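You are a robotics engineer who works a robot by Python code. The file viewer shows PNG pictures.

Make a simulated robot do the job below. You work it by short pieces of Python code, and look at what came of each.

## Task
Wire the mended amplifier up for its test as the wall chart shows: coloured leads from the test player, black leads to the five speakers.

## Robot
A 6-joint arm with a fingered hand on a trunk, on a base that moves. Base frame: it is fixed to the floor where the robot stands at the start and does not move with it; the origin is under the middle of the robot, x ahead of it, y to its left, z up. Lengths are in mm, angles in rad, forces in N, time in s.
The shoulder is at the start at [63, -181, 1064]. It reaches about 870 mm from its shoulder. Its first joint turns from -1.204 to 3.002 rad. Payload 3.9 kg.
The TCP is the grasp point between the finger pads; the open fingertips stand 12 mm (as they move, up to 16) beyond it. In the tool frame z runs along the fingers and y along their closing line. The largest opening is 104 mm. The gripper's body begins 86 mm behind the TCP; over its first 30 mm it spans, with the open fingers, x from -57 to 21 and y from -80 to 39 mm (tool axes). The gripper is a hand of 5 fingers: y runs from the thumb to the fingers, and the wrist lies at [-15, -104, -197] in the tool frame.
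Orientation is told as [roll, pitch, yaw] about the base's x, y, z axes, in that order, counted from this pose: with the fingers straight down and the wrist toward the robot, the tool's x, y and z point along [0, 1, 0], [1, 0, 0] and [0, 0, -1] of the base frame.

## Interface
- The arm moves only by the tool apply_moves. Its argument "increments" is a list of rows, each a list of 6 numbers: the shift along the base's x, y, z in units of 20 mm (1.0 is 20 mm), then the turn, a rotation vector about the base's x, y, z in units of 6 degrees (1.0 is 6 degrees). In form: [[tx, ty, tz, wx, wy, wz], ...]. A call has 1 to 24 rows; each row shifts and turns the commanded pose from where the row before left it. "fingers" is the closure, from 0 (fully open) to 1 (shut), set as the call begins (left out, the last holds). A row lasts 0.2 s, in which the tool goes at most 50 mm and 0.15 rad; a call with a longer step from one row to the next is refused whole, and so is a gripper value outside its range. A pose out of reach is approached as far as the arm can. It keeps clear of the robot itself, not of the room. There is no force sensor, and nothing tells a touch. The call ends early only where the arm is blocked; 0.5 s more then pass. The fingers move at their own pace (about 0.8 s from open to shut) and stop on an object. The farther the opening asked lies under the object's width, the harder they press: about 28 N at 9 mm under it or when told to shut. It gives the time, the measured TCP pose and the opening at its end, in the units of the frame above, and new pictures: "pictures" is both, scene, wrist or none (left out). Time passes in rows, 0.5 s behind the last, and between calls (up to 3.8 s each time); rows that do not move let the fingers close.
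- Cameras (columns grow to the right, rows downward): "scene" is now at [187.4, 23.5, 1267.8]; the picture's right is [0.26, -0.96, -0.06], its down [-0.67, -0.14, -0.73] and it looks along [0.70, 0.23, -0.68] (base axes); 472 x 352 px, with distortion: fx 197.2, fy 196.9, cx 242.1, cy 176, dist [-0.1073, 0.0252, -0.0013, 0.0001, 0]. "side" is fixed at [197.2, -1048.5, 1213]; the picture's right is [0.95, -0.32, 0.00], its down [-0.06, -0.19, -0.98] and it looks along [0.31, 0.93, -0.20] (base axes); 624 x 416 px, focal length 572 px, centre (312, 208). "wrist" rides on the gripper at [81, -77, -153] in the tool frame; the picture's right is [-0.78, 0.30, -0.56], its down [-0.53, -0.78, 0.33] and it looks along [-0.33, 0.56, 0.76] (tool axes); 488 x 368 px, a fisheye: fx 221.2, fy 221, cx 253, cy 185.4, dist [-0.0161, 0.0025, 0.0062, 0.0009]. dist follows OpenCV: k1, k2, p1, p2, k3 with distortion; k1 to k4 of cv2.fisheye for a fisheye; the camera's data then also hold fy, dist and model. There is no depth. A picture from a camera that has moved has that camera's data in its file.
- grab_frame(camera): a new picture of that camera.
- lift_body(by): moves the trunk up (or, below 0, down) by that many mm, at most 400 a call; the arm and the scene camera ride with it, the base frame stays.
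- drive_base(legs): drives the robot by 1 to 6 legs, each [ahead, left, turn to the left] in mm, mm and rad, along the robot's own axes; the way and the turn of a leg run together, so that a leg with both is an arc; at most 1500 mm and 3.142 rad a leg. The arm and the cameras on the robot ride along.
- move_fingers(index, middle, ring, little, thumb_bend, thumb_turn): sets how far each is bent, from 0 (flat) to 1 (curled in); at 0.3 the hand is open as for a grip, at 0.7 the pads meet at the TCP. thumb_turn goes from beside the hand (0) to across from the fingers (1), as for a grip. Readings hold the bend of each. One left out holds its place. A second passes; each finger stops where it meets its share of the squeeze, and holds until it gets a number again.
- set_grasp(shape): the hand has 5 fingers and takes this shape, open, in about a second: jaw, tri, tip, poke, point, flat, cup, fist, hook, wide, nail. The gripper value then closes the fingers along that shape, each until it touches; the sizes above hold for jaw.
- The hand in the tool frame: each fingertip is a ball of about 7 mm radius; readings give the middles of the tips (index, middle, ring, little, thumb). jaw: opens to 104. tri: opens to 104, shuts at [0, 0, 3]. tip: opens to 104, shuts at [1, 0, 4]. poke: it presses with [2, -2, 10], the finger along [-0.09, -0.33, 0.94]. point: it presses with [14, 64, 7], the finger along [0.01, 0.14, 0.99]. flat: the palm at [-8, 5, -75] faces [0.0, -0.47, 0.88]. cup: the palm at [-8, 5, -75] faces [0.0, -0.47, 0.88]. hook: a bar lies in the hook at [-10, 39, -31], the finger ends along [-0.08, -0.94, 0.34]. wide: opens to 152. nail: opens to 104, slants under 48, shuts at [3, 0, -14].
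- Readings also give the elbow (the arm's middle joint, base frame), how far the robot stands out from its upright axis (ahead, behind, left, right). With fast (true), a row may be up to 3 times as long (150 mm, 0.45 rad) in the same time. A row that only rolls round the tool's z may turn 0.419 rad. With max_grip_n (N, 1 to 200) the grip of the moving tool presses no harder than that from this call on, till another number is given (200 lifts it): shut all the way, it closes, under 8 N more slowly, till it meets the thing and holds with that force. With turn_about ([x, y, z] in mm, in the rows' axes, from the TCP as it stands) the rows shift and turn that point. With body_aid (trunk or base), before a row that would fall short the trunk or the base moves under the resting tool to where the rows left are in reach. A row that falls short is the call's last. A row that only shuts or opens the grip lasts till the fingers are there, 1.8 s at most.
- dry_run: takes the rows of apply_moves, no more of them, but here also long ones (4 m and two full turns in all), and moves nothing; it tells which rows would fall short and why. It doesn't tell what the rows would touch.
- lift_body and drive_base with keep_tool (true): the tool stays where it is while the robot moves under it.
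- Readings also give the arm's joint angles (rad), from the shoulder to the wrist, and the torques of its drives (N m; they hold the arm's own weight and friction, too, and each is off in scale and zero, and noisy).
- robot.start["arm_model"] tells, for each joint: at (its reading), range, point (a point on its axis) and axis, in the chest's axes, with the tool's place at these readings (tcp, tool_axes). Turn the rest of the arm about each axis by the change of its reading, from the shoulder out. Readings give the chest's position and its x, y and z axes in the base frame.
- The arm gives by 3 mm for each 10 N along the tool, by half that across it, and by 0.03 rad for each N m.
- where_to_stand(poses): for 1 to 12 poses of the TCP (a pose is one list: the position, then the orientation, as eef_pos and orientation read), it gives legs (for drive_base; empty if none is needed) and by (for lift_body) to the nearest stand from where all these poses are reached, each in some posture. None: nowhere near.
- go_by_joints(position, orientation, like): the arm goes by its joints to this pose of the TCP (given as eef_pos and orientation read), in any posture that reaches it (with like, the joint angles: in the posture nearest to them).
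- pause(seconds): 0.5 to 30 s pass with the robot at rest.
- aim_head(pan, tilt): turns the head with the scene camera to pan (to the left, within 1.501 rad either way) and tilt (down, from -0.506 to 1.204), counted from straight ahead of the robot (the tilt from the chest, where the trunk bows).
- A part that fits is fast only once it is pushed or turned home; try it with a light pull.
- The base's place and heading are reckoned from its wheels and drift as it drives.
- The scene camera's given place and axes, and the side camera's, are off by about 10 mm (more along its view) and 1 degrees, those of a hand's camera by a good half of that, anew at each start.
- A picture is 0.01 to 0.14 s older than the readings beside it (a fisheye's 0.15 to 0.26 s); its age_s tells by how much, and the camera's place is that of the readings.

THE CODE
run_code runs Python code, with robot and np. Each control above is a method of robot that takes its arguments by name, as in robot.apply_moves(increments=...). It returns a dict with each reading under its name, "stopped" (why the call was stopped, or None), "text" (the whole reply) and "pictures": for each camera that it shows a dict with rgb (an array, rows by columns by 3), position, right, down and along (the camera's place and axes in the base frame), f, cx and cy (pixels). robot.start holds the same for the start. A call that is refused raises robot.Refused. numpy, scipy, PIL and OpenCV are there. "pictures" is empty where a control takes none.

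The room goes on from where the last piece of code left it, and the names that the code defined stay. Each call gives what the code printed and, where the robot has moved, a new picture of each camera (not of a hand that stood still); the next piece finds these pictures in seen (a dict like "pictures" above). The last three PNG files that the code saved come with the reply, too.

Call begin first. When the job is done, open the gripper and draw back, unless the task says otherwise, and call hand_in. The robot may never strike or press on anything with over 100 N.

Request:
begin()

```text
The code runs in /workdir/runs/start0.
time: 0.0
eef_pos: [478.2, -317.7, 1064.6]
orientation: [0.002, -0.002, 0.001]
opening: 103.6
shape: jaw
bend: [0.3, 0.3, 0.3, 0.3, 0.3, 0.97]
fingertips: [[6.1, 57.4, 3.7], [-11.1, 58.6, 4.3], [-28.4, 58.8, 0.4], [-43.1, 57.2, -19.3], [0.1, -59.6, 1.7]]
joint angles: [0.291, 2.571, 0.0, 2.182, 2.119, -0.567, 0.616]
joint torques: [7.97, 6.71, -0.08, -5.3, -1.01, 0.56, -0.07]
elbow: [70.3, -360.9, 1343.9]
trunk travel left (down, up): [-179.0, 278.0]
robot x, y, heading: [1.8, -0.4, -0.004]
stands out: [554.0, 284.0, 284.0, 438.0]
chest position: [24.3, -2.6, 1070.0]
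chest axes: [[0.9793, 0.0006, -0.2023], [0.0, 1.0, 0.003], [0.2023, -0.0029, 0.9793]]
head pan, tilt: [0.269, 0.552]
at 0 s; pictures: scene, wrist, side
```

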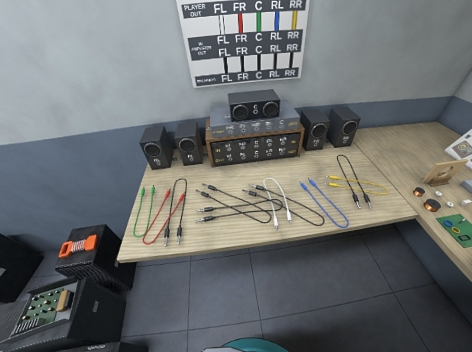

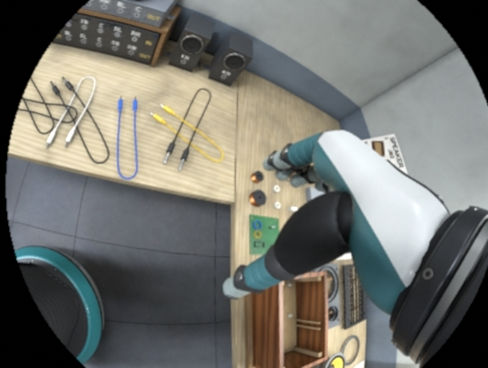

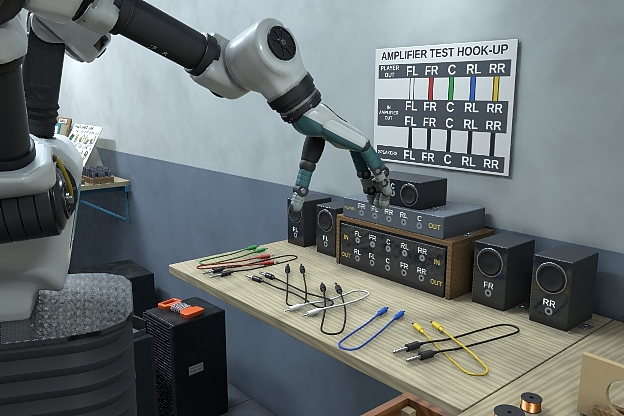

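```python
import numpy as np, cv2, json, time
from PIL import Image
print(robot.start.keys())
for k,v in robot.start.items():
    if k not in('pictures','text'): print(k, v)
for c,p in robot.start['pictures'].items():
    print(c,{k:v for k,v in p.items() if k!='rgb'})
def up(rgb,name,box=None,s=3):
    im=Image.fromarray(rgb)
    if box: im=im.crop(box)
    im=im.resize((int(im.width*s),int(im.height*s)),Image.LANCZOS); im.save(name)
P=robot.start['pictures']
up(P['side']['rgb'],'a.png',(150,20,624,416),3)
up(P['scene']['rgb'],'b.png',(100,60,440,280),4)
```

```text
dict_keys(['stopped', 'text', 'time', 'eef_pos', 'orientation', 'opening', 'shape', 'bend', 'fingertips', 'joint angles', 'joint torques', 'elbow', 'trunk travel left (down, up)', 'robot x, y, heading', 'stands out', 'chest position', 'chest axes', 'head pan, tilt', 'pictures', 'arm_model'])
stopped None
time 0.0
eef_pos [478.2, -317.7, 1064.6]
orientation [0.002, -0.002, 0.001]
opening 103.6
shape jaw
bend [0.3, 0.3, 0.3, 0.3, 0.3, 0.97]
fingertips [[6.1, 57.4, 3.7], [-11.1, 58.6, 4.3], [-28.4, 58.8, 0.4], [-43.1, 57.2, -19.3], [0.1, -59.6, 1.7]]
joint angles [0.291, 2.571, 0.0, 2.182, 2.119, -0.567, 0.616]
joint torques [7.97, 6.71, -0.08, -5.3, -1.01, 0.56, -0.07]
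elbow [70.3, -360.9, 1343.9]
trunk travel left (down, up) [-179.0, 278.0]
robot x, y, heading [1.8, -0.4, -0.004]
stands out [554.0, 284.0, 284.0, 438.0]
chest position [24.3, -2.6, 1070.0]
chest axes [[0.9793, 0.0006, -0.2023], [0.0, 1.0, 0.003], [0.2023, -0.0029, 0.9793]]
head pan, tilt [0.269, 0.552]
arm_model {'at': [0.29182, 2.57104, 0.0, 2.18131, 2.11866, -0.56671, 0.6154], 'range': [[-1.15192, 2.96706], [-0.40143, 2.56563], [0.0, 0.0], [0.03491, 2.51327], [-2.86234, 2.86234], [-2.00713, 2.00713], [-3.00197, 3.00197]], 'point': [[38.2, -108.4, 1.1], [38.2, -178.1, 1.3], [14.0, -231.5, 81.5], [-13.9, -356.0, 277.1], [86.2, -339.2, 279.9], [300.0, -326.0, 260.4], [341.4, -326.2, 224.2]], 'axis': [[-0.0006, -1.0, 0.0029], [-0.9573, -0.0003, -0.2891], [0.0, 0.0, 0.0], [-0.1556, 0.8432, 0.5146], [0.924, 0.3084, -0.226], [0.3792, -0.8151, 0.4381], [0.7533, -0.0031, -0.6577]], 'slides': [False, False, False, False, False, False, False], 'tcp': [442.8, -311.8, 88.8], 'tool_axes': [[0.0006, 1.0, -0.004], [0.9786, 0.0002, 0.2057], [0.2057, -0.0041, -0.9786]]}
scene {'position': array([ 187.4,   23.5, 1267.8]), 'right': array([ 0.2598, -0.964 , -0.0566]), 'down': array([-0.6667, -0.1367, -0.7327]), 'along': array([ 0.6986,  0.2281, -0.6782]), 'f': 197.2, 'cx': 242.1, 'cy': 176.0, 'fy': 196.9, 'dist': array([-1.073e-01,  2.520e-02, -1.300e-03,  1.000e-04,  0.000e+00]), 'model': 'radial', 'age_s': 0.037}
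wrist {'position': array([ 402.6, -237.2, 1215.9]), 'right': array([ 0.2959, -0.7772,  0.5553]), 'down': array([-0.776 , -0.5345, -0.3348]), 'along': array([ 0.5571, -0.3319, -0.7613]), 'f': 221.2, 'cx': 253.0, 'cy': 185.4, 'fy': 221.0, 'dist': array([-0.0161,  0.0025,  0.0062,  0.0009]), 'model': 'fisheye', 'age_s': 0.229}
side {'position': array([  197.2, -1048.5,  1213. ]), 'right': array([ 0.9479, -0.3186,  0.    ]), 'down': array([-0.0633, -0.1885, -0.98  ]), 'along': array([ 0.3122,  0.929 , -0.1989]), 'f': 571.5, 'cx': 312.0, 'cy': 208.0, 'age_s': 0.025}
at 0 s; pictures: a.png, b.png
```

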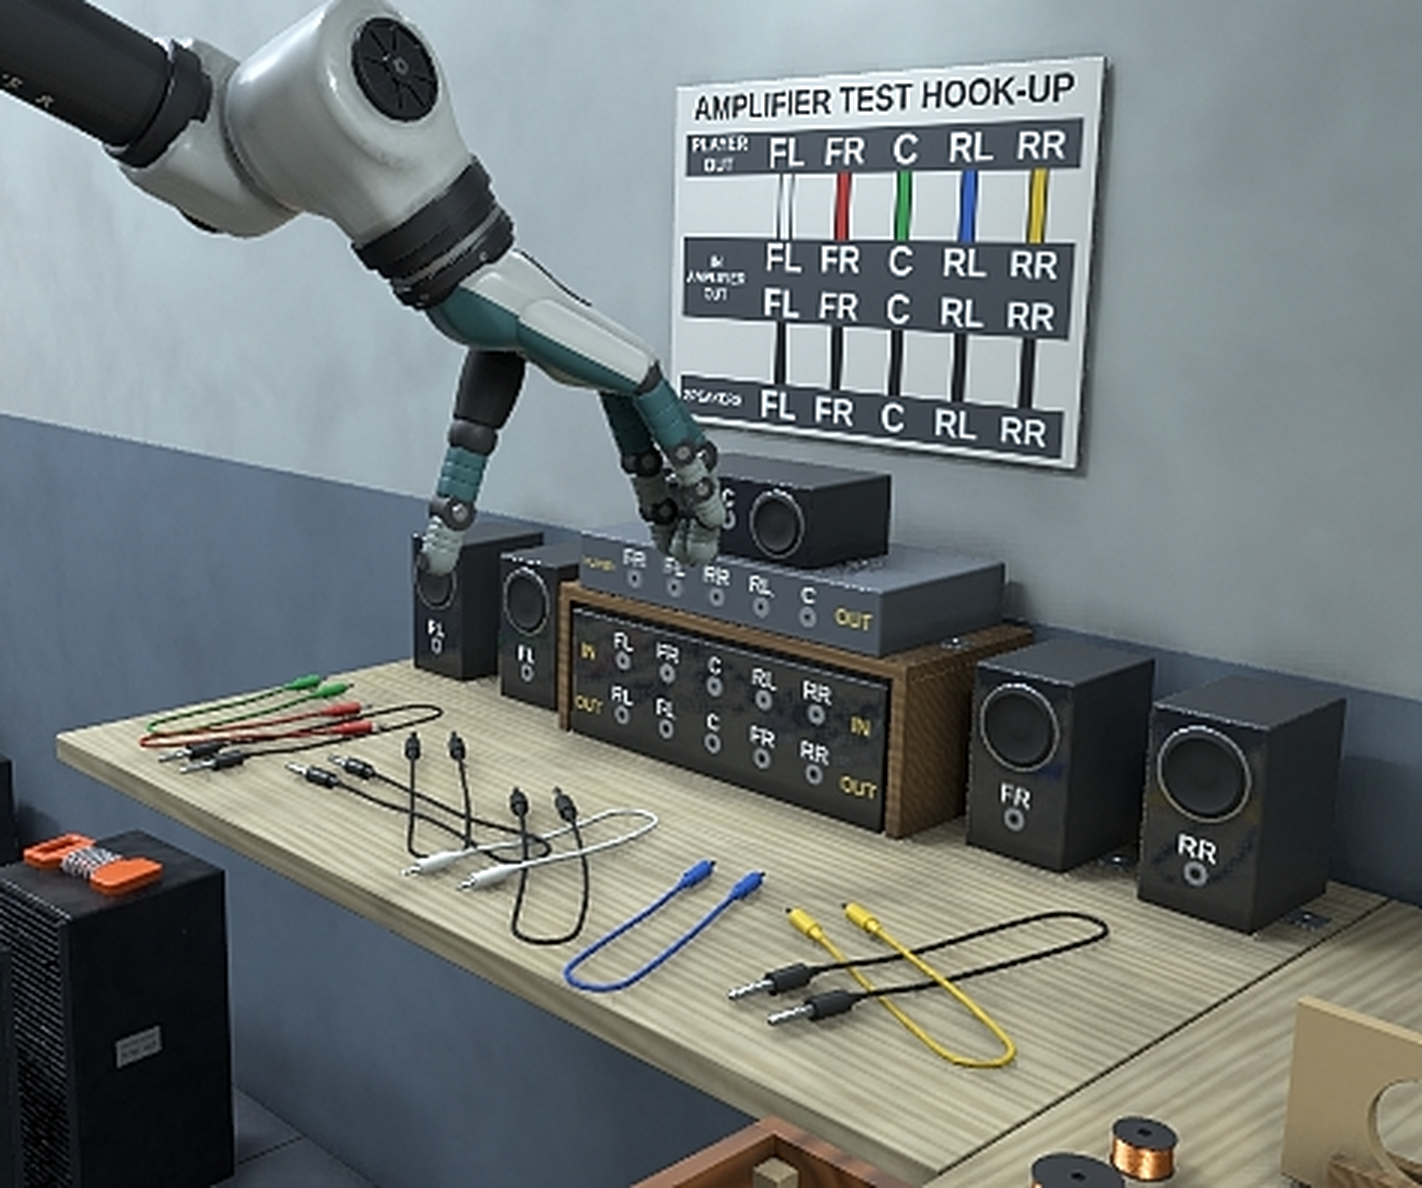

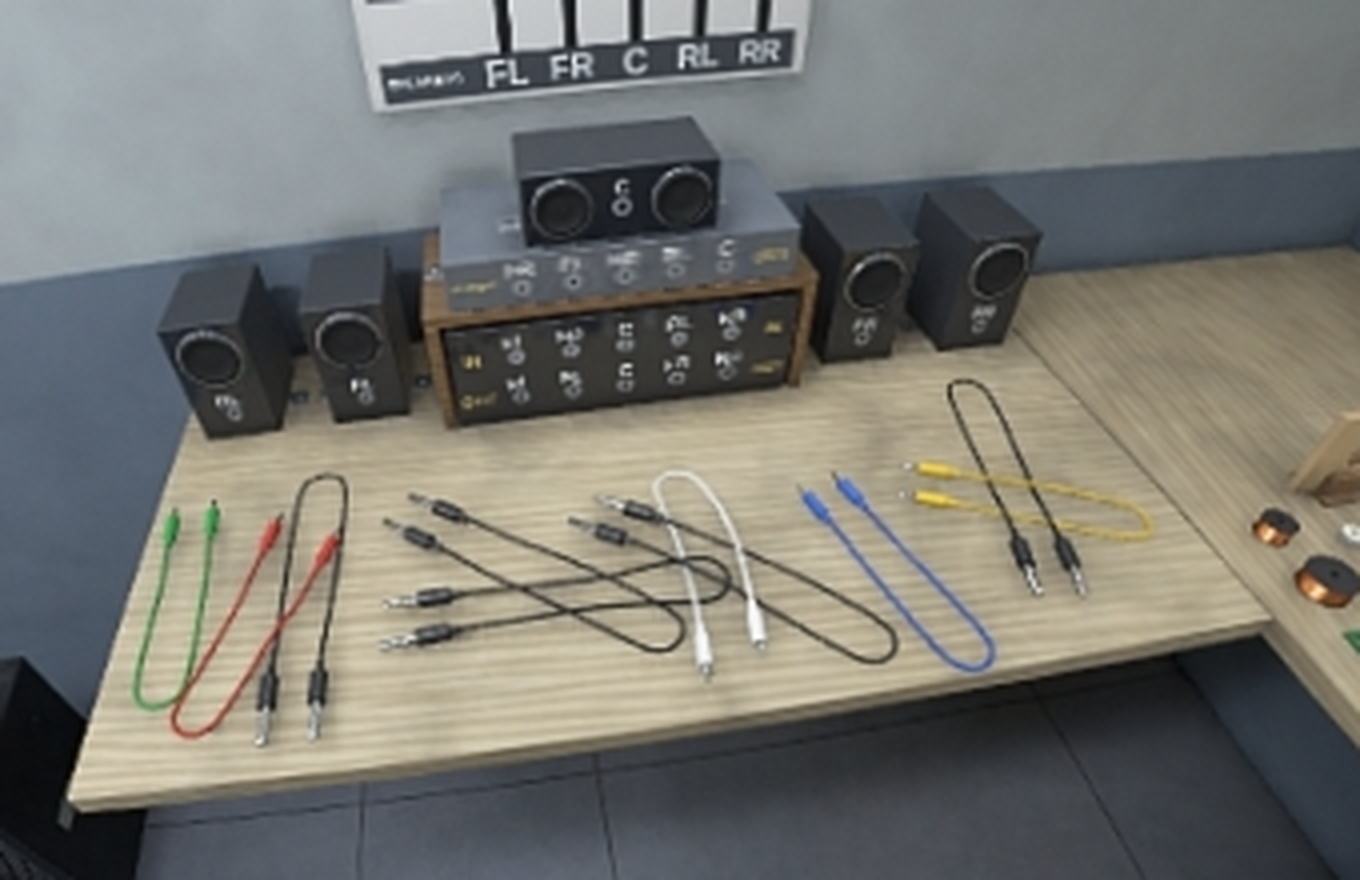

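```python
from scipy.spatial.transform import Rotation as Rot
from scipy.optimize import least_squares
np.set_printoptions(precision=2,suppress=True,linewidth=160)
def camR(p): return np.array([p['right'],p['down'],p['along']],float)
def proj(p,X):
    X=np.atleast_2d(np.array(X,float)); Y=(X-p['position'])@camR(p).T
    m=p.get('model'); fy=p.get('fy',p['f'])
    if m=='fisheye':
        r=np.hypot(Y[:,0],Y[:,1])+1e-12; th=np.arctan2(r,Y[:,2]); k=p['dist']
        td=th*(1+k[0]*th**2+k[1]*th**4+k[2]*th**6+k[3]*th**8)
        x=Y[:,0]/r*td; y=Y[:,1]/r*td
    else:
        x=Y[:,0]/Y[:,2]; y=Y[:,1]/Y[:,2]
        if m=='radial':
            k1,k2,p1,p2,k3=p['dist']; r2=x*x+y*y; f=1+k1*r2+k2*r2**2+k3*r2**3
            x,y=x*f+2*p1*x*y+p2*(r2+2*x*x), y*f+p1*(r2+2*y*y)+2*p2*x*y
    return np.stack([p['f']*x+p['cx'],fy*y+p['cy']],1)
def ray(p,uv):
    uv=np.atleast_2d(np.array(uv,float)); fy=p.get('fy',p['f'])
    x=(uv[:,0]-p['cx'])/p['f']; y=(uv[:,1]-p['cy'])/fy; m=p.get('model')
    if m=='fisheye':
        td=np.hypot(x,y)+1e-12; th=td.copy(); k=p['dist']
        for i in range(20): th=td/(1+k[0]*th**2+k[1]*th**4+k[2]*th**6+k[3]*th**8)
        d=np.stack([x/td*np.sin(th),y/td*np.sin(th),np.cos(th)],1)
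    else:
        if m=='radial':
            k1,k2,p1,p2,k3=p['dist']; x0,y0=x.copy(),y.copy()
            for i in range(30):
                r2=x*x+y*y; f=1+k1*r2+k2*r2**2+k3*r2**3
                x,y=(x0-2*p1*x*y-p2*(r2+2*x*x))/f,(y0-p1*(r2+2*y*y)-2*p2*x*y)/f
        d=np.stack([x,y,np.ones_like(x)],1)
    d=d@camR(p); return d/np.linalg.norm(d,axis=1)[:,None]
def tri(obs):
    A=np.zeros((3,3));b=np.zeros(3)
    for p,uv in obs:
        d=ray(p,uv)[0]; M=np.eye(3)-np.outer(d,d); A+=M;b+=M@p['position']
    X=np.linalg.solve(A,b)
    return X,[float(np.linalg.norm(proj(p,X)[0]-uv).round(1)) for p,uv in obs]
def onplane(p,uv,val,ax=2):
    d=ray(p,uv); t=(val-p['position'][ax])/d[:,ax]; return p['position']+d*t[:,None]
sc=lambda u,v:(P['scene'],np.array([100+u/4,60+v/4])); sd=lambda u,v:(P['side'],np.array([150+u/3,20+v/3]))
pts={'corner':((68,798),(57,735)),'cornerR':((1268,620),(937,1172)),'inFL':((516,356),(623,661)),'inRR':((731,333),(816,714)),'outRL':((520,396),(622,714)),'outRR':((727,371),(813,773)),
'plFR':((522,287),(635,578)),'plC':((724,266),(807,617)),'sC':((622,206),(727,519)),'sRL':((235,413),(437,646)),'sFL':((366,397),(527,672)),'sFR':((862,338),(1013,818)),'sRR':((979,325),(1195,874)),
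'blue1':((817,505),(697,873)),'blue2':((850,490),(747,885)),'green1':((172,527),(304,682)),'ampFL':((449,425),(562,730)),'ampFR':((797,384),(895,837))}
for k,(a,b) in pts.items(): print(k,*tri([sc(*a),sd(*b)]))
```

```text
corner [301.4  446.51 765.1 ] [0.2, 0.2]
cornerR [ 648.98 -396.66  755.66] [0.1, 0.3]
inFL [758.26 253.51 842.85] [0.2, 0.3]
inRR [835.32  61.67 842.04] [0.1, 0.1]
outRL [758.33 254.38 795.47] [0.1, 0.2]
outRR [835.62  62.18 795.67] [0.3, 0.5]
plFR [762.17 241.35 916.51] [0.0, 0.0]
plC [830.67  72.96 915.46] [0.0, 0.0]
sC [805.02 160.04 977.86] [0.1, 0.1]
sRL [677.6  531.63 795.65] [0.2, 0.3]
sFL [727.07 407.09 796.23] [0.1, 0.1]
sFR [922.22 -69.63 794.84] [0.4, 0.7]
sRR [ 973.94 -194.02  793.64] [0.5, 1.0]
blue1 [692.34 -34.95 769.01] [0.3, 0.5]
blue2 [716.88 -62.87 768.27] [0.5, 0.8]
green1 [540.6  520.98 773.58] [0.3, 0.4]
ampFL [732.42 324.81 765.18] [0.7, 1.1]
ampFR [865.94  -8.7  766.26] [0.5, 0.9]
at 0 s; pictures: none, as the robot has not moved
```

```python
def show(r,keys=('time','eef_pos','orientation','opening','bend','fingertips','stopped')):
    print({k:r.get(k) for k in keys})
Z=[[0]*6]
ims=[]
for sh in ['tip','tri','nail']:
    r=robot.set_grasp(shape=sh); print(sh); show(r,('opening','bend','fingertips'))
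    r=robot.apply_moves(increments=Z*4,fingers=0.87,pictures='both'); show(r,('opening','bend','fingertips'))
    s=robot.grab_frame(camera='side')
    a=cv2.resize(s['pictures']['side']['rgb'][80:240,260:420],None,fx=4,fy=4,interpolation=cv2.INTER_CUBIC)
    b=cv2.resize(r['pictures']['wrist']['rgb'][100:340,180:420],(640,640),interpolation=cv2.INTER_CUBIC)
    ims.append(np.vstack([a,b]))
Image.fromarray(np.hstack(ims)).save('a.png')
print(r['text']); print(s['text'])
```

```text
tip
{'opening': 103.2, 'bend': [0.31, 0.9, 0.92, 0.92, 0.3, 0.97], 'fingertips': [[0.9, 57.9, 3.3], [-7.9, -4.2, -43.0], [-25.1, -7.1, -50.4], [-35.7, -8.9, -55.0], [0.1, -59.6, 1.7]]}
{'opening': 11.4, 'bend': [0.64, 0.93, 0.95, 0.96, 0.66, 1.0], 'fingertips': [[1.6, 13.2, 3.6], [-9.1, -3.2, -46.9], [-24.6, -7.6, -55.4], [-35.6, -7.7, -61.7], [0.1, -14.7, 3.2]]}
tri
{'opening': 96.0, 'bend': [0.31, 0.35, 0.95, 0.96, 0.33, 0.97], 'fingertips': [[8.0, 56.6, 2.9], [-9.0, 52.5, 5.6], [-24.6, -7.6, -55.4], [-35.6, -7.7, -61.7], [0.4, -58.7, 2.7]]}
{'opening': 14.1, 'bend': [0.65, 0.65, 0.95, 0.96, 0.65, 1.0], 'fingertips': [[8.3, 13.5, 3.6], [-9.1, 11.9, 3.8], [-24.6, -7.6, -55.4], [-36.8, -8.1, -61.8], [0.5, -14.4, 2.8]]}
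nail
{'opening': 95.9, 'bend': [0.31, 0.92, 0.95, 0.96, 0.34, 0.98], 'fingertips': [[-0.4, 56.0, 3.6], [-9.3, -3.2, -44.8], [-24.6, -7.6, -55.4], [-36.8, -8.1, -61.8], [-0.4, -58.7, 1.6]]}
{'opening': 12.9, 'bend': [0.73, 0.93, 0.95, 0.96, 0.5, 1.0], 'fingertips': [[2.7, 14.0, -13.3], [-7.8, -3.9, -47.2], [-25.1, -7.0, -55.2], [-36.0, -8.0, -62.3], [2.1, -14.8, -15.3]]}
time: 11.8
eef_pos: [477.3, -317.9, 1066.6]
orientation: [0.004, -0.002, 0.001]
opening: 12.9
shape: nail
bend: [0.73, 0.93, 0.95, 0.96, 0.5, 1.0]
fingertips: [[2.7, 14.0, -13.3], [-7.8, -3.9, -47.2], [-25.1, -7.0, -55.2], [-36.0, -8.0, -62.3], [2.1, -14.8, -15.3]]
joint angles: [0.295, 2.578, 0.0, 2.18, 2.136, -0.567, 0.604]
joint torques: [7.73, 6.69, -0.15, -5.3, -0.97, 0.52, -0.07]
elbow: [66.1, -354.8, 1346.1]
joints allow a turn about the tool's z of: [0.0, -0.524]
trunk travel left (down, up): [-179.0, 278.0]
robot x, y, heading: [1.8, -0.4, -0.004]
stands out: [534.0, 284.0, 284.0, 436.0]
chest position: [24.2, -2.6, 1070.0]
chest axes: [[0.9793, 0.0006, -0.2023], [0.0, 1.0, 0.003], [0.2023, -0.0029, 0.9793]]
head pan, tilt: [0.269, 0.552]
taken
at 12 s; pictures: scene, wrist, side, a.png
```

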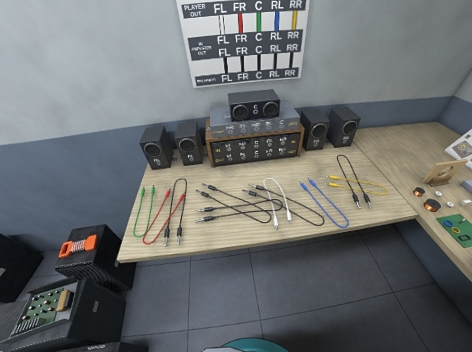

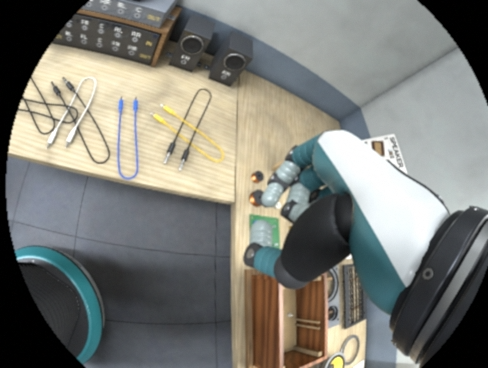

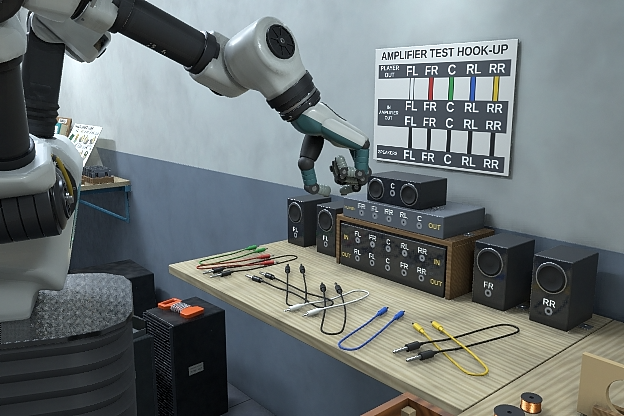

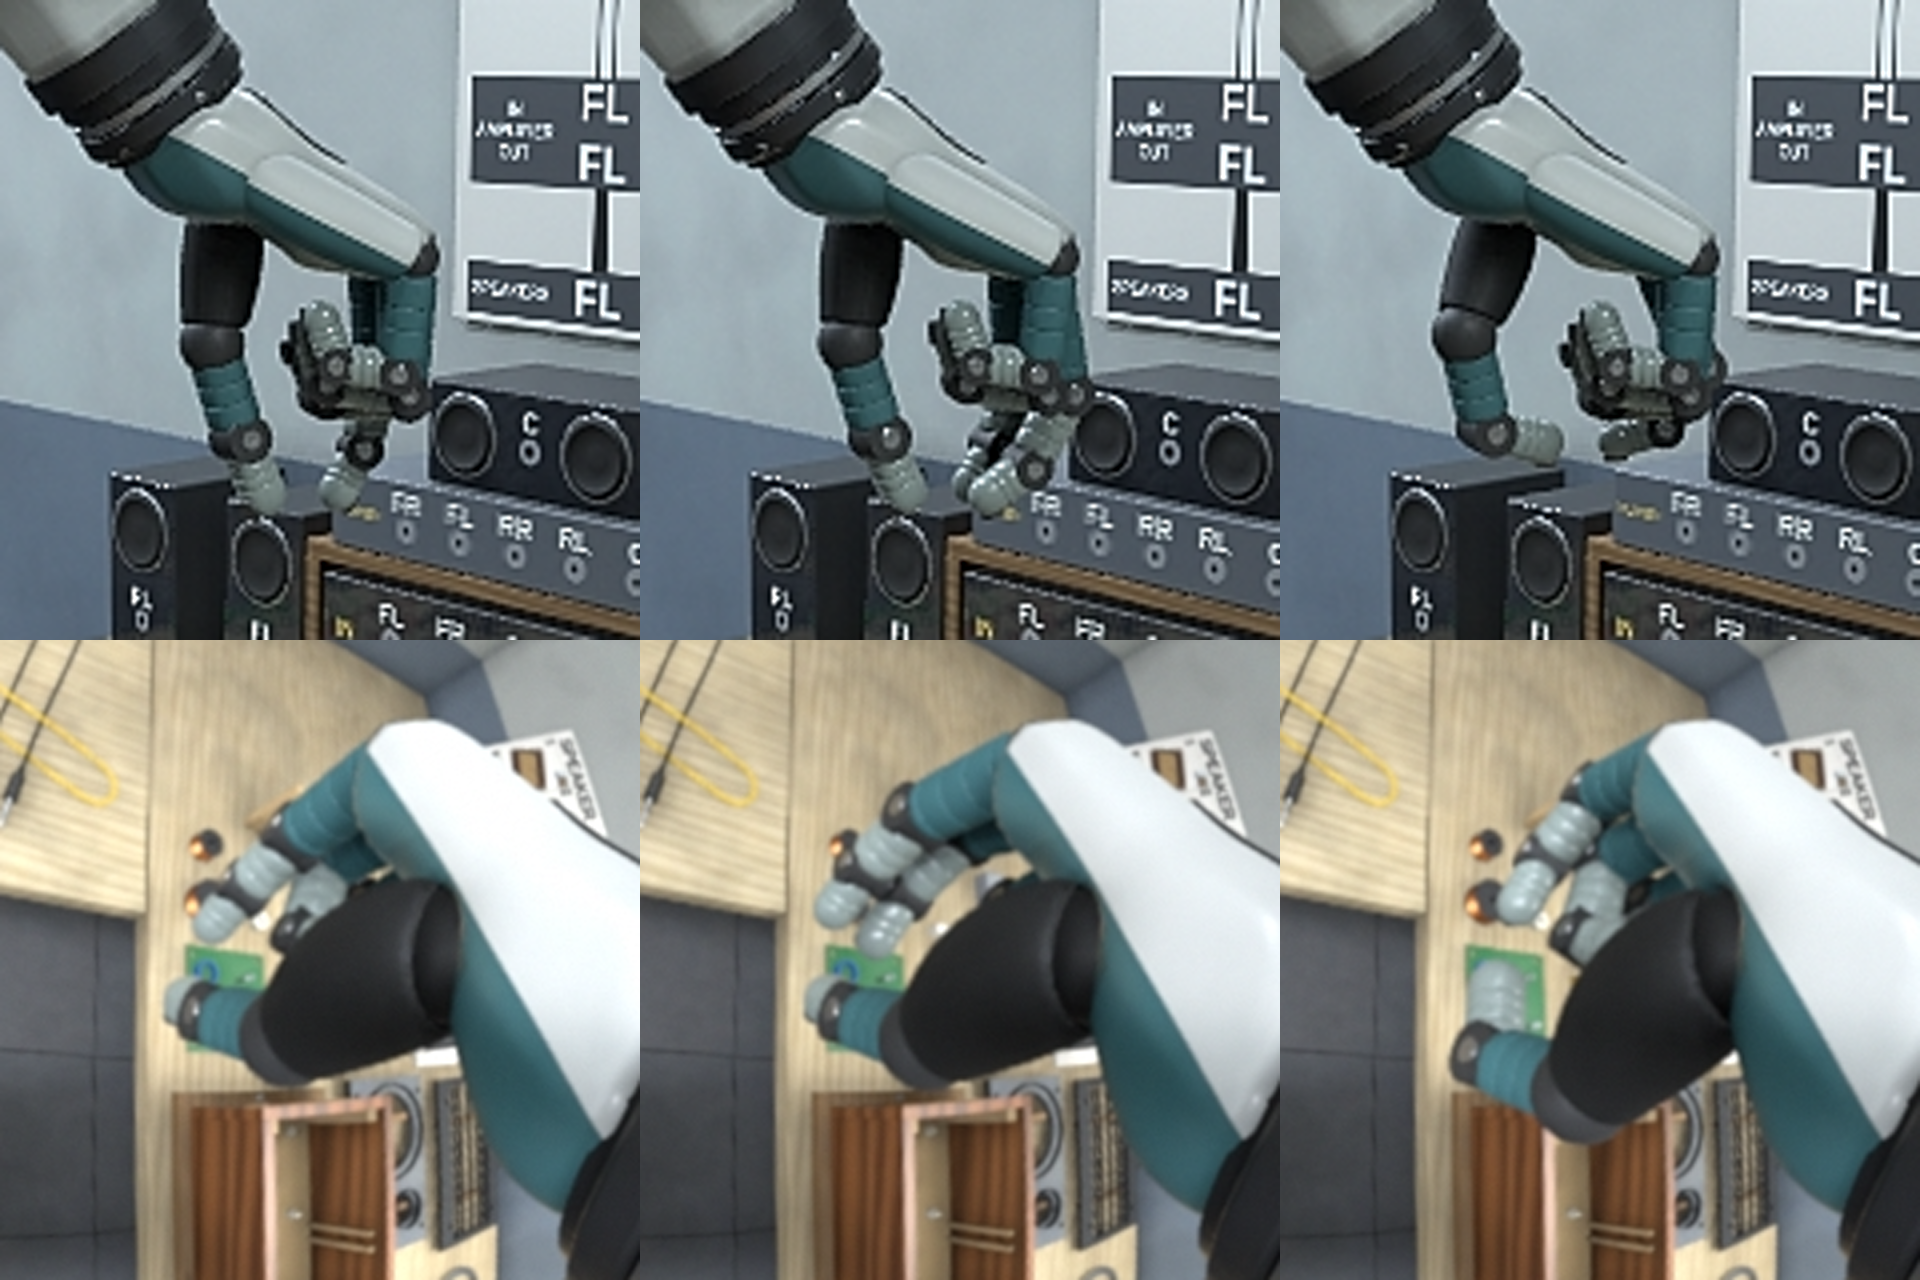

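```python
AM=robot.start['arm_model']; JI=[0,1,3,4,5,6]
q0=np.array(AM['at'])[JI]; PT=np.array(AM['point'])[JI]; AX=np.array(AM['axis'])[JI]; AX/=np.linalg.norm(AX,axis=1)[:,None]
RNG=np.array(AM['range'])[JI]
Rt0=np.array(AM['tool_axes']).T; Rt0=Rot.from_matrix(Rt0).as_matrix(); pt0=np.array(AM['tcp'])
R0=np.array([[0,1,0],[1,0,0],[0,0,-1.]]).T
def o2R(o): return Rot.from_euler('xyz',o).as_matrix()@R0
def R2o(R): return Rot.from_matrix(R@R0.T).as_euler('xyz')
def rod(a,t):
    K=np.array([[0,-a[2],a[1]],[a[2],0,-a[0]],[-a[1],a[0],0]]); return np.eye(3)+np.sin(t)*K+(1-np.cos(t))*K@K
def fk(q,full=False):
    R=np.eye(3);t=np.zeros(3);ps=[];ax=[]
    for i in range(6):
        ps.append(R@PT[i]+t); ax.append(R@AX[i])
        Ri=rod(AX[i],q[i]-q0[i]); t=R@(PT[i]-Ri@PT[i])+t; R=R@Ri
    if full: return R@pt0+t,R@Rt0,np.array(ps),np.array(ax)
    return R@pt0+t,R@Rt0
def ik(p,R,q,it=40):
    q=np.array(q,float)
    for k in range(it):
        pc,Rc,ps,ax=fk(q,True)
        e=np.r_[(p-pc)/300,Rot.from_matrix(R@Rc.T).as_rotvec()]
        if np.linalg.norm(e)<1e-3: return q,True
        J=np.vstack([np.cross(ax,pc-ps).T/300,ax.T])
        dq=J.T@np.linalg.solve(J@J.T+1e-3*np.eye(6),e); m=np.abs(dq).max()
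        if m>0.5: dq*=0.5/m
        q=np.clip(q+dq,RNG[:,0],RNG[:,1])
    return q,False
def chest(r): return np.array(r['chest position']),np.array(r['chest axes']).T
c,Rc=chest(r); p_,R_=fk(np.array(r['joint angles'])[JI]); print(Rc@p_+c,R2o(Rc@R_),r['eef_pos'],r['orientation'])
print('joint pts in tool',(PT-pt0)@Rt0, 'axis',AX@Rt0)
r=robot.set_grasp(shape='tip')
for by in (-90,-89):
    r=robot.lift_body(by=by); print(r['chest position'],r['chest axes'],r['eef_pos'],r['trunk travel left (down, up)'],r['stands out'],r['stopped']) if r else None
    s=robot.grab_frame(camera='scene'); print(s['pictures']['scene']['position'])
```

```text
[ 474.67 -313.65 1067.77] [-0. -0.  0.] [477.3, -317.9, 1066.6] [0.004, -0.002, 0.001]
joint pts in tool [[ 203.5  -413.94    1.77]
 [ 133.8  -413.92    1.86]
 [ -45.24 -408.21 -278.04]
 [ -28.39 -309.67 -260.25]
 [ -14.98 -104.45 -197.25]
 [ -15.01  -71.38 -153.3 ]] axis [[-1.   -0.    0.  ]
 [ 0.   -1.    0.09]
 [ 0.84 -0.05 -0.54]
 [ 0.31  0.86  0.41]
 [-0.82  0.46 -0.35]
 [ 0.    0.6   0.8 ]]
[63.3, -1.1, 969.1] [[0.9386, 0.0009, -0.3449], [0.0001, 1.0, 0.0029], [0.3449, -0.0027, 0.9386]] [476.3, -317.1, 979.0] [-89.0, 368.0] [544.0, 284.0, 284.0, 459.0] None
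[ 252.8   24.  1140. ]
[108.0, -4.3, 858.9] [[0.8576, 0.0014, -0.5143], [0.0001, 1.0, 0.0028], [0.5143, -0.0025, 0.8576]] [476.1, -318.6, 888.3] [0.0, 457.0] [544.0, 284.0, 284.0, 464.0] None
[327.   24.5 992.3]
at 16 s; pictures: scene, wrist, side
```

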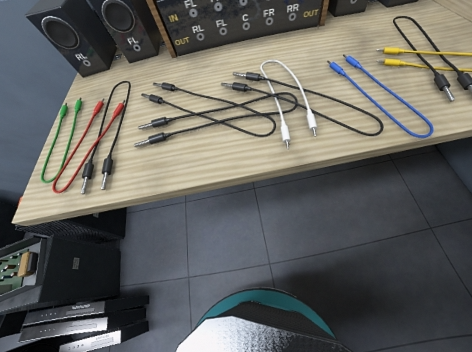

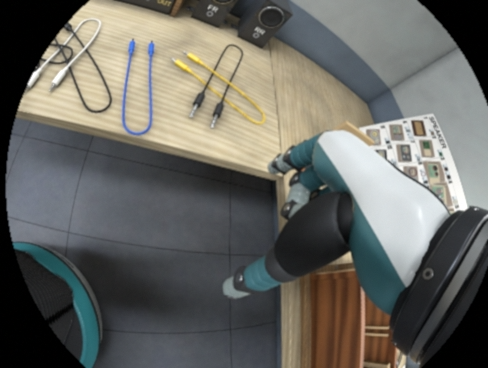

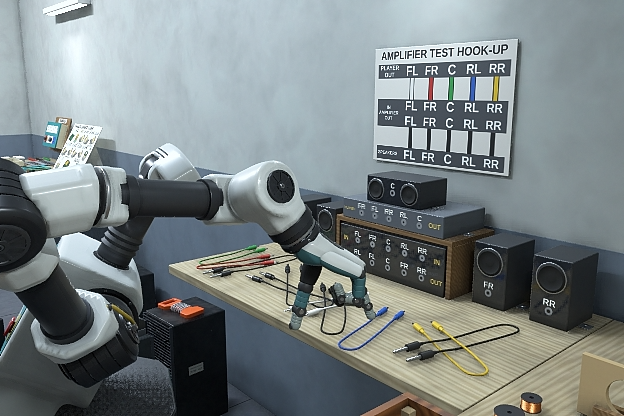

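```python
CH={}
CH[-179]=chest(r)
r=robot.lift_body(by=179); CH[0]=chest(r); print(r['chest position'],r['chest axes'],r['eef_pos'],r['trunk travel left (down, up)'])
r=robot.lift_body(by=140); CH[140]=chest(r); print(r['chest position'],r['chest axes'],r['eef_pos'],r['trunk travel left (down, up)'],robot.grab_frame(camera='scene')['pictures']['scene']['position'])
CH[-90]=(np.array([63.3, -1.1, 969.1]),np.array([[0.9386, 0.0009, -0.3449], [0.0001, 1.0, 0.0029], [0.3449, -0.0027, 0.9386]]).T)
Rz=lambda t:rod(np.array([0,0,1.]),t); Rx=lambda t:rod(np.array([1.,0,0]),t); Ry=lambda t:rod(np.array([0,1.,0]),t)
D=np.pi/180
def Rplug(yaw,al=30*D,roll=0):
    # tool orientation in table frame: plug axis horizontal at yaw; roll>0 moves wrist to the right
    B=np.array([[1,0,0],[0,-1,0],[0,0,-1.]]).T
    return Rz(yaw)@Rx(roll)@Ry(-al)@B
print(Rplug(0)@np.array([np.cos(30*D),0,np.sin(30*D)]), Rplug(0,roll=0.5)@np.array([-15,-104,-197]))
rng=np.random.default_rng(0)
SEEDS=[q0]+[rng.uniform(RNG[:,0],RNG[:,1]) for i in range(7)]
def sols(p,R,stand,n=8):
    u,v,h,l=stand; c,Rc=CH[l]; Rb=Rz(h)
    pc=Rc.T@(Rb.T@(np.array(p)-[u,v,0])-c); Rr=Rc.T@Rb.T@R; out=[]
    for s in SEEDS[:n]:
        q,ok=ik(pc,Rr,s)
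        if ok and not any(np.abs(q-o[0]).max()<0.05 for o in out):
            ps=fk(q,True)[2]; el=Rb@(Rc@ps[2]+c)+[u,v,0]
            out.append((q,el))
    return out
t=time.time()
for st in [(120,-50,0,0),(120,-50,0,140),(120,50,0,0),(120,50,-0.4,0),(120,-150,0.4,0),(120,-50,0,-90)]:
    print(st)
    for roll in (0,30):
        for q,el in sols([770,-150,795],Rplug(0,roll=roll*D),st): print('  ',roll,q,el)
print(time.time()-t)
```

```text
[25.8, -2.9, 1070.4] [[0.9791, 0.0007, -0.2034], [-0.0001, 1.0, 0.0029], [0.2034, -0.0029, 0.9791]] [477.5, -317.3, 1066.2] [-179.0, 278.0]
[-15.3, -3.8, 1214.3] [[0.9986, 0.0002, -0.0528], [0.0, 1.0, 0.0031], [0.0528, -0.0031, 0.9986]] [436.5, -319.0, 1266.9] [-319.0, 138.0] [ 115.3   22.8 1433. ]
[ 1.  0. -0.] [-111.49   13.07  193.  ]
(120, -50, 0, 0)
(120, -50, 0, 140)
   0 [ 0.7  -0.28  1.08  2.19  1.37 -1.25] [ 357.66 -139.51  976.87]
   0 [ 0.75 -0.39  0.65 -1.12 -1.25  2.28] [ 361.67 -106.41  996.65]
(120, 50, 0, 0)
   0 [ 0.78 -0.12  1.73  2.37  1.73 -1.71] [387.75 -92.12 804.18]
(120, 50, -0.4, 0)
   30 [ 0.98 -0.36  1.31  2.8   1.65 -1.59] [ 372.43 -127.37  862.64]
(120, -150, 0.4, 0)
   0 [ 0.8  -0.27  1.4  -1.07 -1.77  1.93] [ 401.73 -130.68  816.27]
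   0 [ 0.77 -0.1   1.78  2.16  1.95 -1.52] [ 422.31 -184.16  801.2 ]
(120, -50, 0, -90)
1.407562017440796
at 21 s; pictures: scene, wrist, side
```

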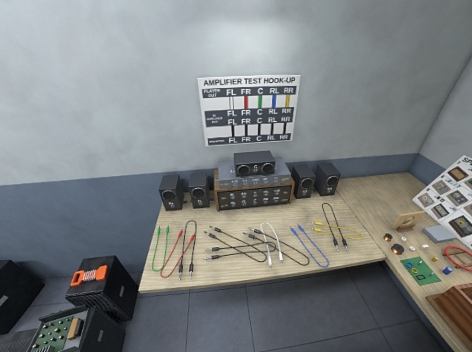

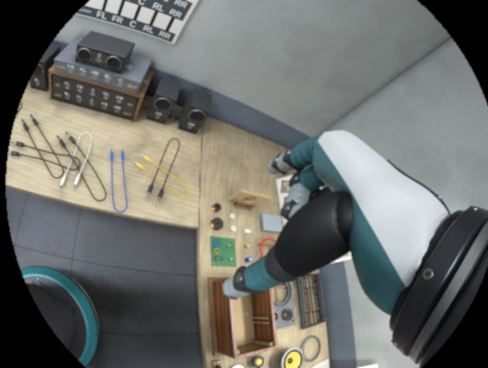

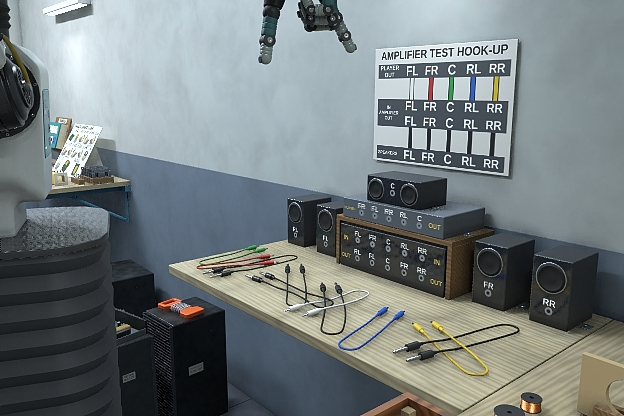

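```python
KM=np.array([[[0,-a[2],a[1]],[a[2],0,-a[0]],[-a[1],a[0],0]] for a in AX]); KM2=KM@KM
def fkb(Q):
    n=len(Q);R=np.tile(np.eye(3),(n,1,1));t=np.zeros((n,3));ps=np.zeros((n,6,3));ax=np.zeros((n,6,3))
    for i in range(6):
        ps[:,i]=R@PT[i]+t; ax[:,i]=R@AX[i]; d=(Q[:,i]-q0[i])[:,None,None]
        Ri=np.eye(3)+np.sin(d)*KM[i]+(1-np.cos(d))*KM2[i]
        t=np.einsum('nij,nj->ni',R,PT[i]-Ri@PT[i])+t; R=R@Ri
    return R@pt0+t,R@Rt0,ps,ax
def ikb(p,R,Q,it=30):
    Q=Q.copy(); ok=np.zeros(len(Q),bool); act=np.arange(len(Q))
    for k in range(it):
        pc,Rc,ps,ax=fkb(Q[act]); M=R[act]@Rc.transpose(0,2,1)
        w=0.5*np.stack([M[:,2,1]-M[:,1,2],M[:,0,2]-M[:,2,0],M[:,1,0]-M[:,0,1]],1); s=np.linalg.norm(w,axis=1)+1e-12
        w*=(np.arctan2(s,(np.trace(M,axis1=1,axis2=2)-1)/2)/s)[:,None]
        e=np.hstack([(p[act]-pc)/300,w]); g=np.linalg.norm(e,axis=1)<2e-3; ok[act[g]]=True
        J=np.concatenate([np.cross(ax,pc[:,None]-ps)/300,ax],2).transpose(0,2,1)[~g]; e=e[~g]; act=act[~g]
        if not len(act): break
        dq=np.einsum('nji,nj->ni',J,np.linalg.solve(J@J.transpose(0,2,1)+1e-3*np.eye(6),e[...,None])[...,0])
        dq*=np.minimum(1,0.6/(np.abs(dq).max(1)+1e-9))[:,None]
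        Q[act]=np.clip(Q[act]+dq,RNG[:,0],RNG[:,1])
    return Q,ok
def chestof(l):
    ks=sorted(CH); c=np.array([np.polyval(np.polyfit(ks,[CH[k][0][i] for k in ks],2),l) for i in range(3)])
    pit=np.polyval(np.polyfit(ks,[np.arcsin(CH[k][1][0,2]) for k in ks],3),l); return c,Ry(pit)
SD=np.array([[0.7,0.2,1.3,2.2,1.4,-1.3],[0.7,0.2,1.3,-1.0,-1.4,2.0],[0.7,1.2,1.3,2.0,1.0,-1],[0.7,1.2,1.3,-1,-1,2],[0.5,1,1.5,0.5,-1,0],[0.5,1,1.5,-2.2,1,-2.5],[0.5,1,1.5,1,1,1],[0.3,2.4,2.0,2.1,-0.5,0.6]])
def reach(poses,stands):
    # returns margin[len(stands),len(poses)], best q, elbow z
    pp=[];RR=[]
    Pp=np.array([p for p,R in poses],float); PR=np.array([R for p,R in poses]); ML=[]
    for u,v,h,l in stands:
        c,Rc=chestof(l); M=(Rz(h)@Rc); o=Rz(h)@c+[u,v,0]
        pp.append((Pp-o)@M); RR.append(M.T@PR); ML.append((M,o))
    pp=np.concatenate(pp);RR=np.concatenate(RR);n=len(pp);m=len(SD)
    Q,ok=ikb(np.repeat(pp,m,0),np.repeat(RR,m,0),np.tile(SD,(n,1)))
    ps=fkb(Q)[2].reshape(len(stands),-1,6,3)
    W=np.stack([ps[i]@M.T+o for i,(M,o) in enumerate(ML)]).reshape(-1,6,3)
    mg=np.minimum(Q-RNG[:,0],RNG[:,1]-Q); mg[:,2]=np.minimum(mg[:,2],Q[:,2]-0.4); mg=mg.min(1)
    el=W[:,2]; bad=(el[:,2]<860)&(el[:,0]>350)
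    mg=np.where(ok&~bad,mg,-1).reshape(n,m); b=mg.argmax(1); i=np.arange(n)*m+b
    sh=(len(stands),len(poses))
    return mg.max(1).reshape(sh),Q[i].reshape(sh+(6,)),el[i].reshape(sh+(3,))
t=time.time()
for roll in (-15,0,20,40):
    poses=[([u,-150,z],Rplug(0,roll=roll*D)) for u,z in ((785,795),(700,800),(785,916))]
    stands=[(u,v,h*D,l) for u in (100,150) for v in range(-350,451,100) for h in (-60,-40,-20,0,20,40) for l in (-90,0,70,140)]
    mg,Q,el=reach(poses,stands); s=mg.min(1); o=np.argsort(-s)[:6]
    print('roll',roll,(s>0.1).sum())
    for i in o: print('  ',np.array(stands[i])/[1,1,D,1],s[i].round(2),Q[i,0],el[i,0])
print(time.time()-t)
```

```text
roll -15 55
   [150. 350.   0.  70.] 0.66 [ 0.66  0.28  1.08 -0.67 -1.09  1.76] [380.85  77.14 885.24]
   [150. 350.  20. 140.] 0.6 [ 0.2   0.65  1.11 -0.41 -1.11  2.14] [368.    20.16 959.14]
   [100. 250.  20. 140.] 0.56 [ 0.45  0.43  0.96 -0.65 -1.16  2.11] [366.96   4.49 948.67]
   [100. 350.  20.  70.] 0.55 [ 0.39  0.72  1.15 -0.32 -1.2   1.99] [366.03  22.14 910.89]
   [100. 150.  20. 140.] 0.49 [ 0.5   0.25  0.98 -0.82 -1.28  2.13] [368.35 -33.54 937.87]
   [150. 250.   0.  70.] 0.48 [ 0.62  0.08  1.19 -0.85 -1.21  1.77] [376.63  41.51 867.69]
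roll 0 58
   [100. 250.   0.  70.] 0.53 [ 0.83  0.13  0.98 -0.56 -1.21  1.76] [378.02  27.2  912.9 ]
   [150. 250.   0. 140.] 0.53 [ 0.62  0.12  0.99 -0.59 -1.1   1.86] [374.38  25.89 952.59]
   [150. 350.   0.  70.] 0.52 [ 0.7   0.35  1.14 -0.32 -1.21  1.67] [387.67  56.1  899.18]
   [150. 450.   0.   0.] 0.52 [ 0.87  0.58  1.14 -0.07 -1.26  1.51] [408.88  88.2  866.31]
   [150. 350.  20. 140.] 0.5 [ 0.16  0.77  1.21 -0.01 -1.12  2.09] [365.53 -10.65 980.82]
   [100. 250.  20. 140.] 0.49 [ 0.43  0.52  1.09 -0.28 -1.2   2.04] [365.01 -22.63 957.28]
roll 20 54
   [150. 250.  20. 140.] 0.52 [ 0.14  0.76  1.44  0.31 -1.26  2.16] [ 360.96 -111.52  979.02]
   [100. 250.  20. 140.] 0.49 [ 0.4   0.66  1.16  0.21 -1.21  2.  ] [364.4  -64.12 978.82]
   [150. 250.   0. 140.] 0.46 [ 0.65  0.23  1.06 -0.11 -1.22  1.75] [379.94  -8.99 965.2 ]
   [100. 350.  20. 140.] 0.45 [ 0.51  0.78  0.85  0.37 -1.02  1.79] [ 385.6    11.38 1016.08]
   [100. 250.  20.  70.] 0.44 [ 0.38  0.82  1.42  0.36 -1.4   2.07] [ 365.12 -103.11  931.33]
   [150. 450.   0.   0.] 0.42 [ 1.03  0.66  0.97  0.29 -1.36  1.45] [425.93  67.36 908.56]
roll 40 52
   [150. 150.  20. 140.] 0.7 [ 0.16  0.72  1.56  0.57 -1.29  2.26] [ 361.02 -200.67  970.29]
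   [100. 250.  20. 140.] 0.61 [ 0.42  0.79  1.08  0.7  -1.17  1.91] [ 369.27  -95.68 1006.68]
   [100. 150.  20. 140.] 0.56 [ 0.39  0.62  1.3   0.49 -1.29  2.1 ] [ 360.91 -155.39  970.84]
   [100. 150.  20.  70.] 0.49 [ 0.42  0.98  1.24 -2.27  1.27 -1.16] [ 373.3  -234.98  974.64]
   [100. -50.  40. 140.] 0.47 [ 0.07  1.    1.42 -2.39  1.18 -0.61] [ 439.54 -367.48 1036.55]
   [150.  50.  20. 140.] 0.44 [ 0.27  0.44  1.62  0.28 -1.45  2.26] [ 369.32 -213.44  927.05]
6.022858619689941
at 21 s; pictures: none, as the robot has not moved
```

```python
SV=[]
for pan,tilt in ((1.3,0.9),(0.7,0.9),(-0.5,0.9)):
    r=robot.aim_head(pan=pan,tilt=tilt); SV.append(r['pictures']['scene'])
Image.fromarray(np.hstack([cv2.resize(p['rgb'],None,fx=1.4,fy=1.4,interpolation=cv2.INTER_CUBIC) for p in SV])).save('a.png')
TH=np.arctan2(0.372,0.928); RT=Rz(TH)   # table->base
def ortho(p,z,ur,vr,s,M=None):
    M=RT if M is None else M
    us=np.arange(ur[1],ur[0],-s); vs=np.arange(vr[1],vr[0],-s); V,U=np.meshgrid(vs,us)
    X=np.stack([U,V,np.full_like(U,z,dtype=float)],-1).reshape(-1,3)@M.T
    uv=proj(p,X); d=X-p['position']; bad=(d@p['along'])/np.linalg.norm(d,axis=1)<0.45; uv[bad]=-10
    uv=uv.reshape(U.shape+(2,)).astype(np.float32)
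    return cv2.remap(p['rgb'],uv[...,0],uv[...,1],cv2.INTER_CUBIC)
def grid(im,ur,vr,s,step,col=(255,255,0)):
    im=im.copy()
    for u in range(int(np.ceil(ur[0]/step)*step),int(ur[1]),step):
        y=int((ur[1]-u)/s); cv2.line(im,(0,y),(12,y),col,1); cv2.putText(im,str(u),(14,y+4),0,0.4,col,1)
        for v in range(int(np.ceil(vr[0]/step)*step),int(vr[1]),step): cv2.circle(im,(int((vr[1]-v)/s),y),1,col,-1)
    for v in range(int(np.ceil(vr[0]/step)*step),int(vr[1]),step):
        x=int((vr[1]-v)/s); cv2.line(im,(x,0),(x,10),col,1); cv2.putText(im,str(v),(x-14,22),0,0.4,col,1)
    return im
ur=(-700,1100);vr=(-900,1500)
a=ortho(SV[1],0,ur,vr,2.); b=ortho(SV[0],0,ur,vr,2.); a=np.where(a.sum(2,keepdims=True)==0,b,a)
Image.fromarray(grid(a,ur,vr,2.,200)).save('b.png')
```

```text
at 26 s; pictures: scene, wrist, side, a.png, b.png
```

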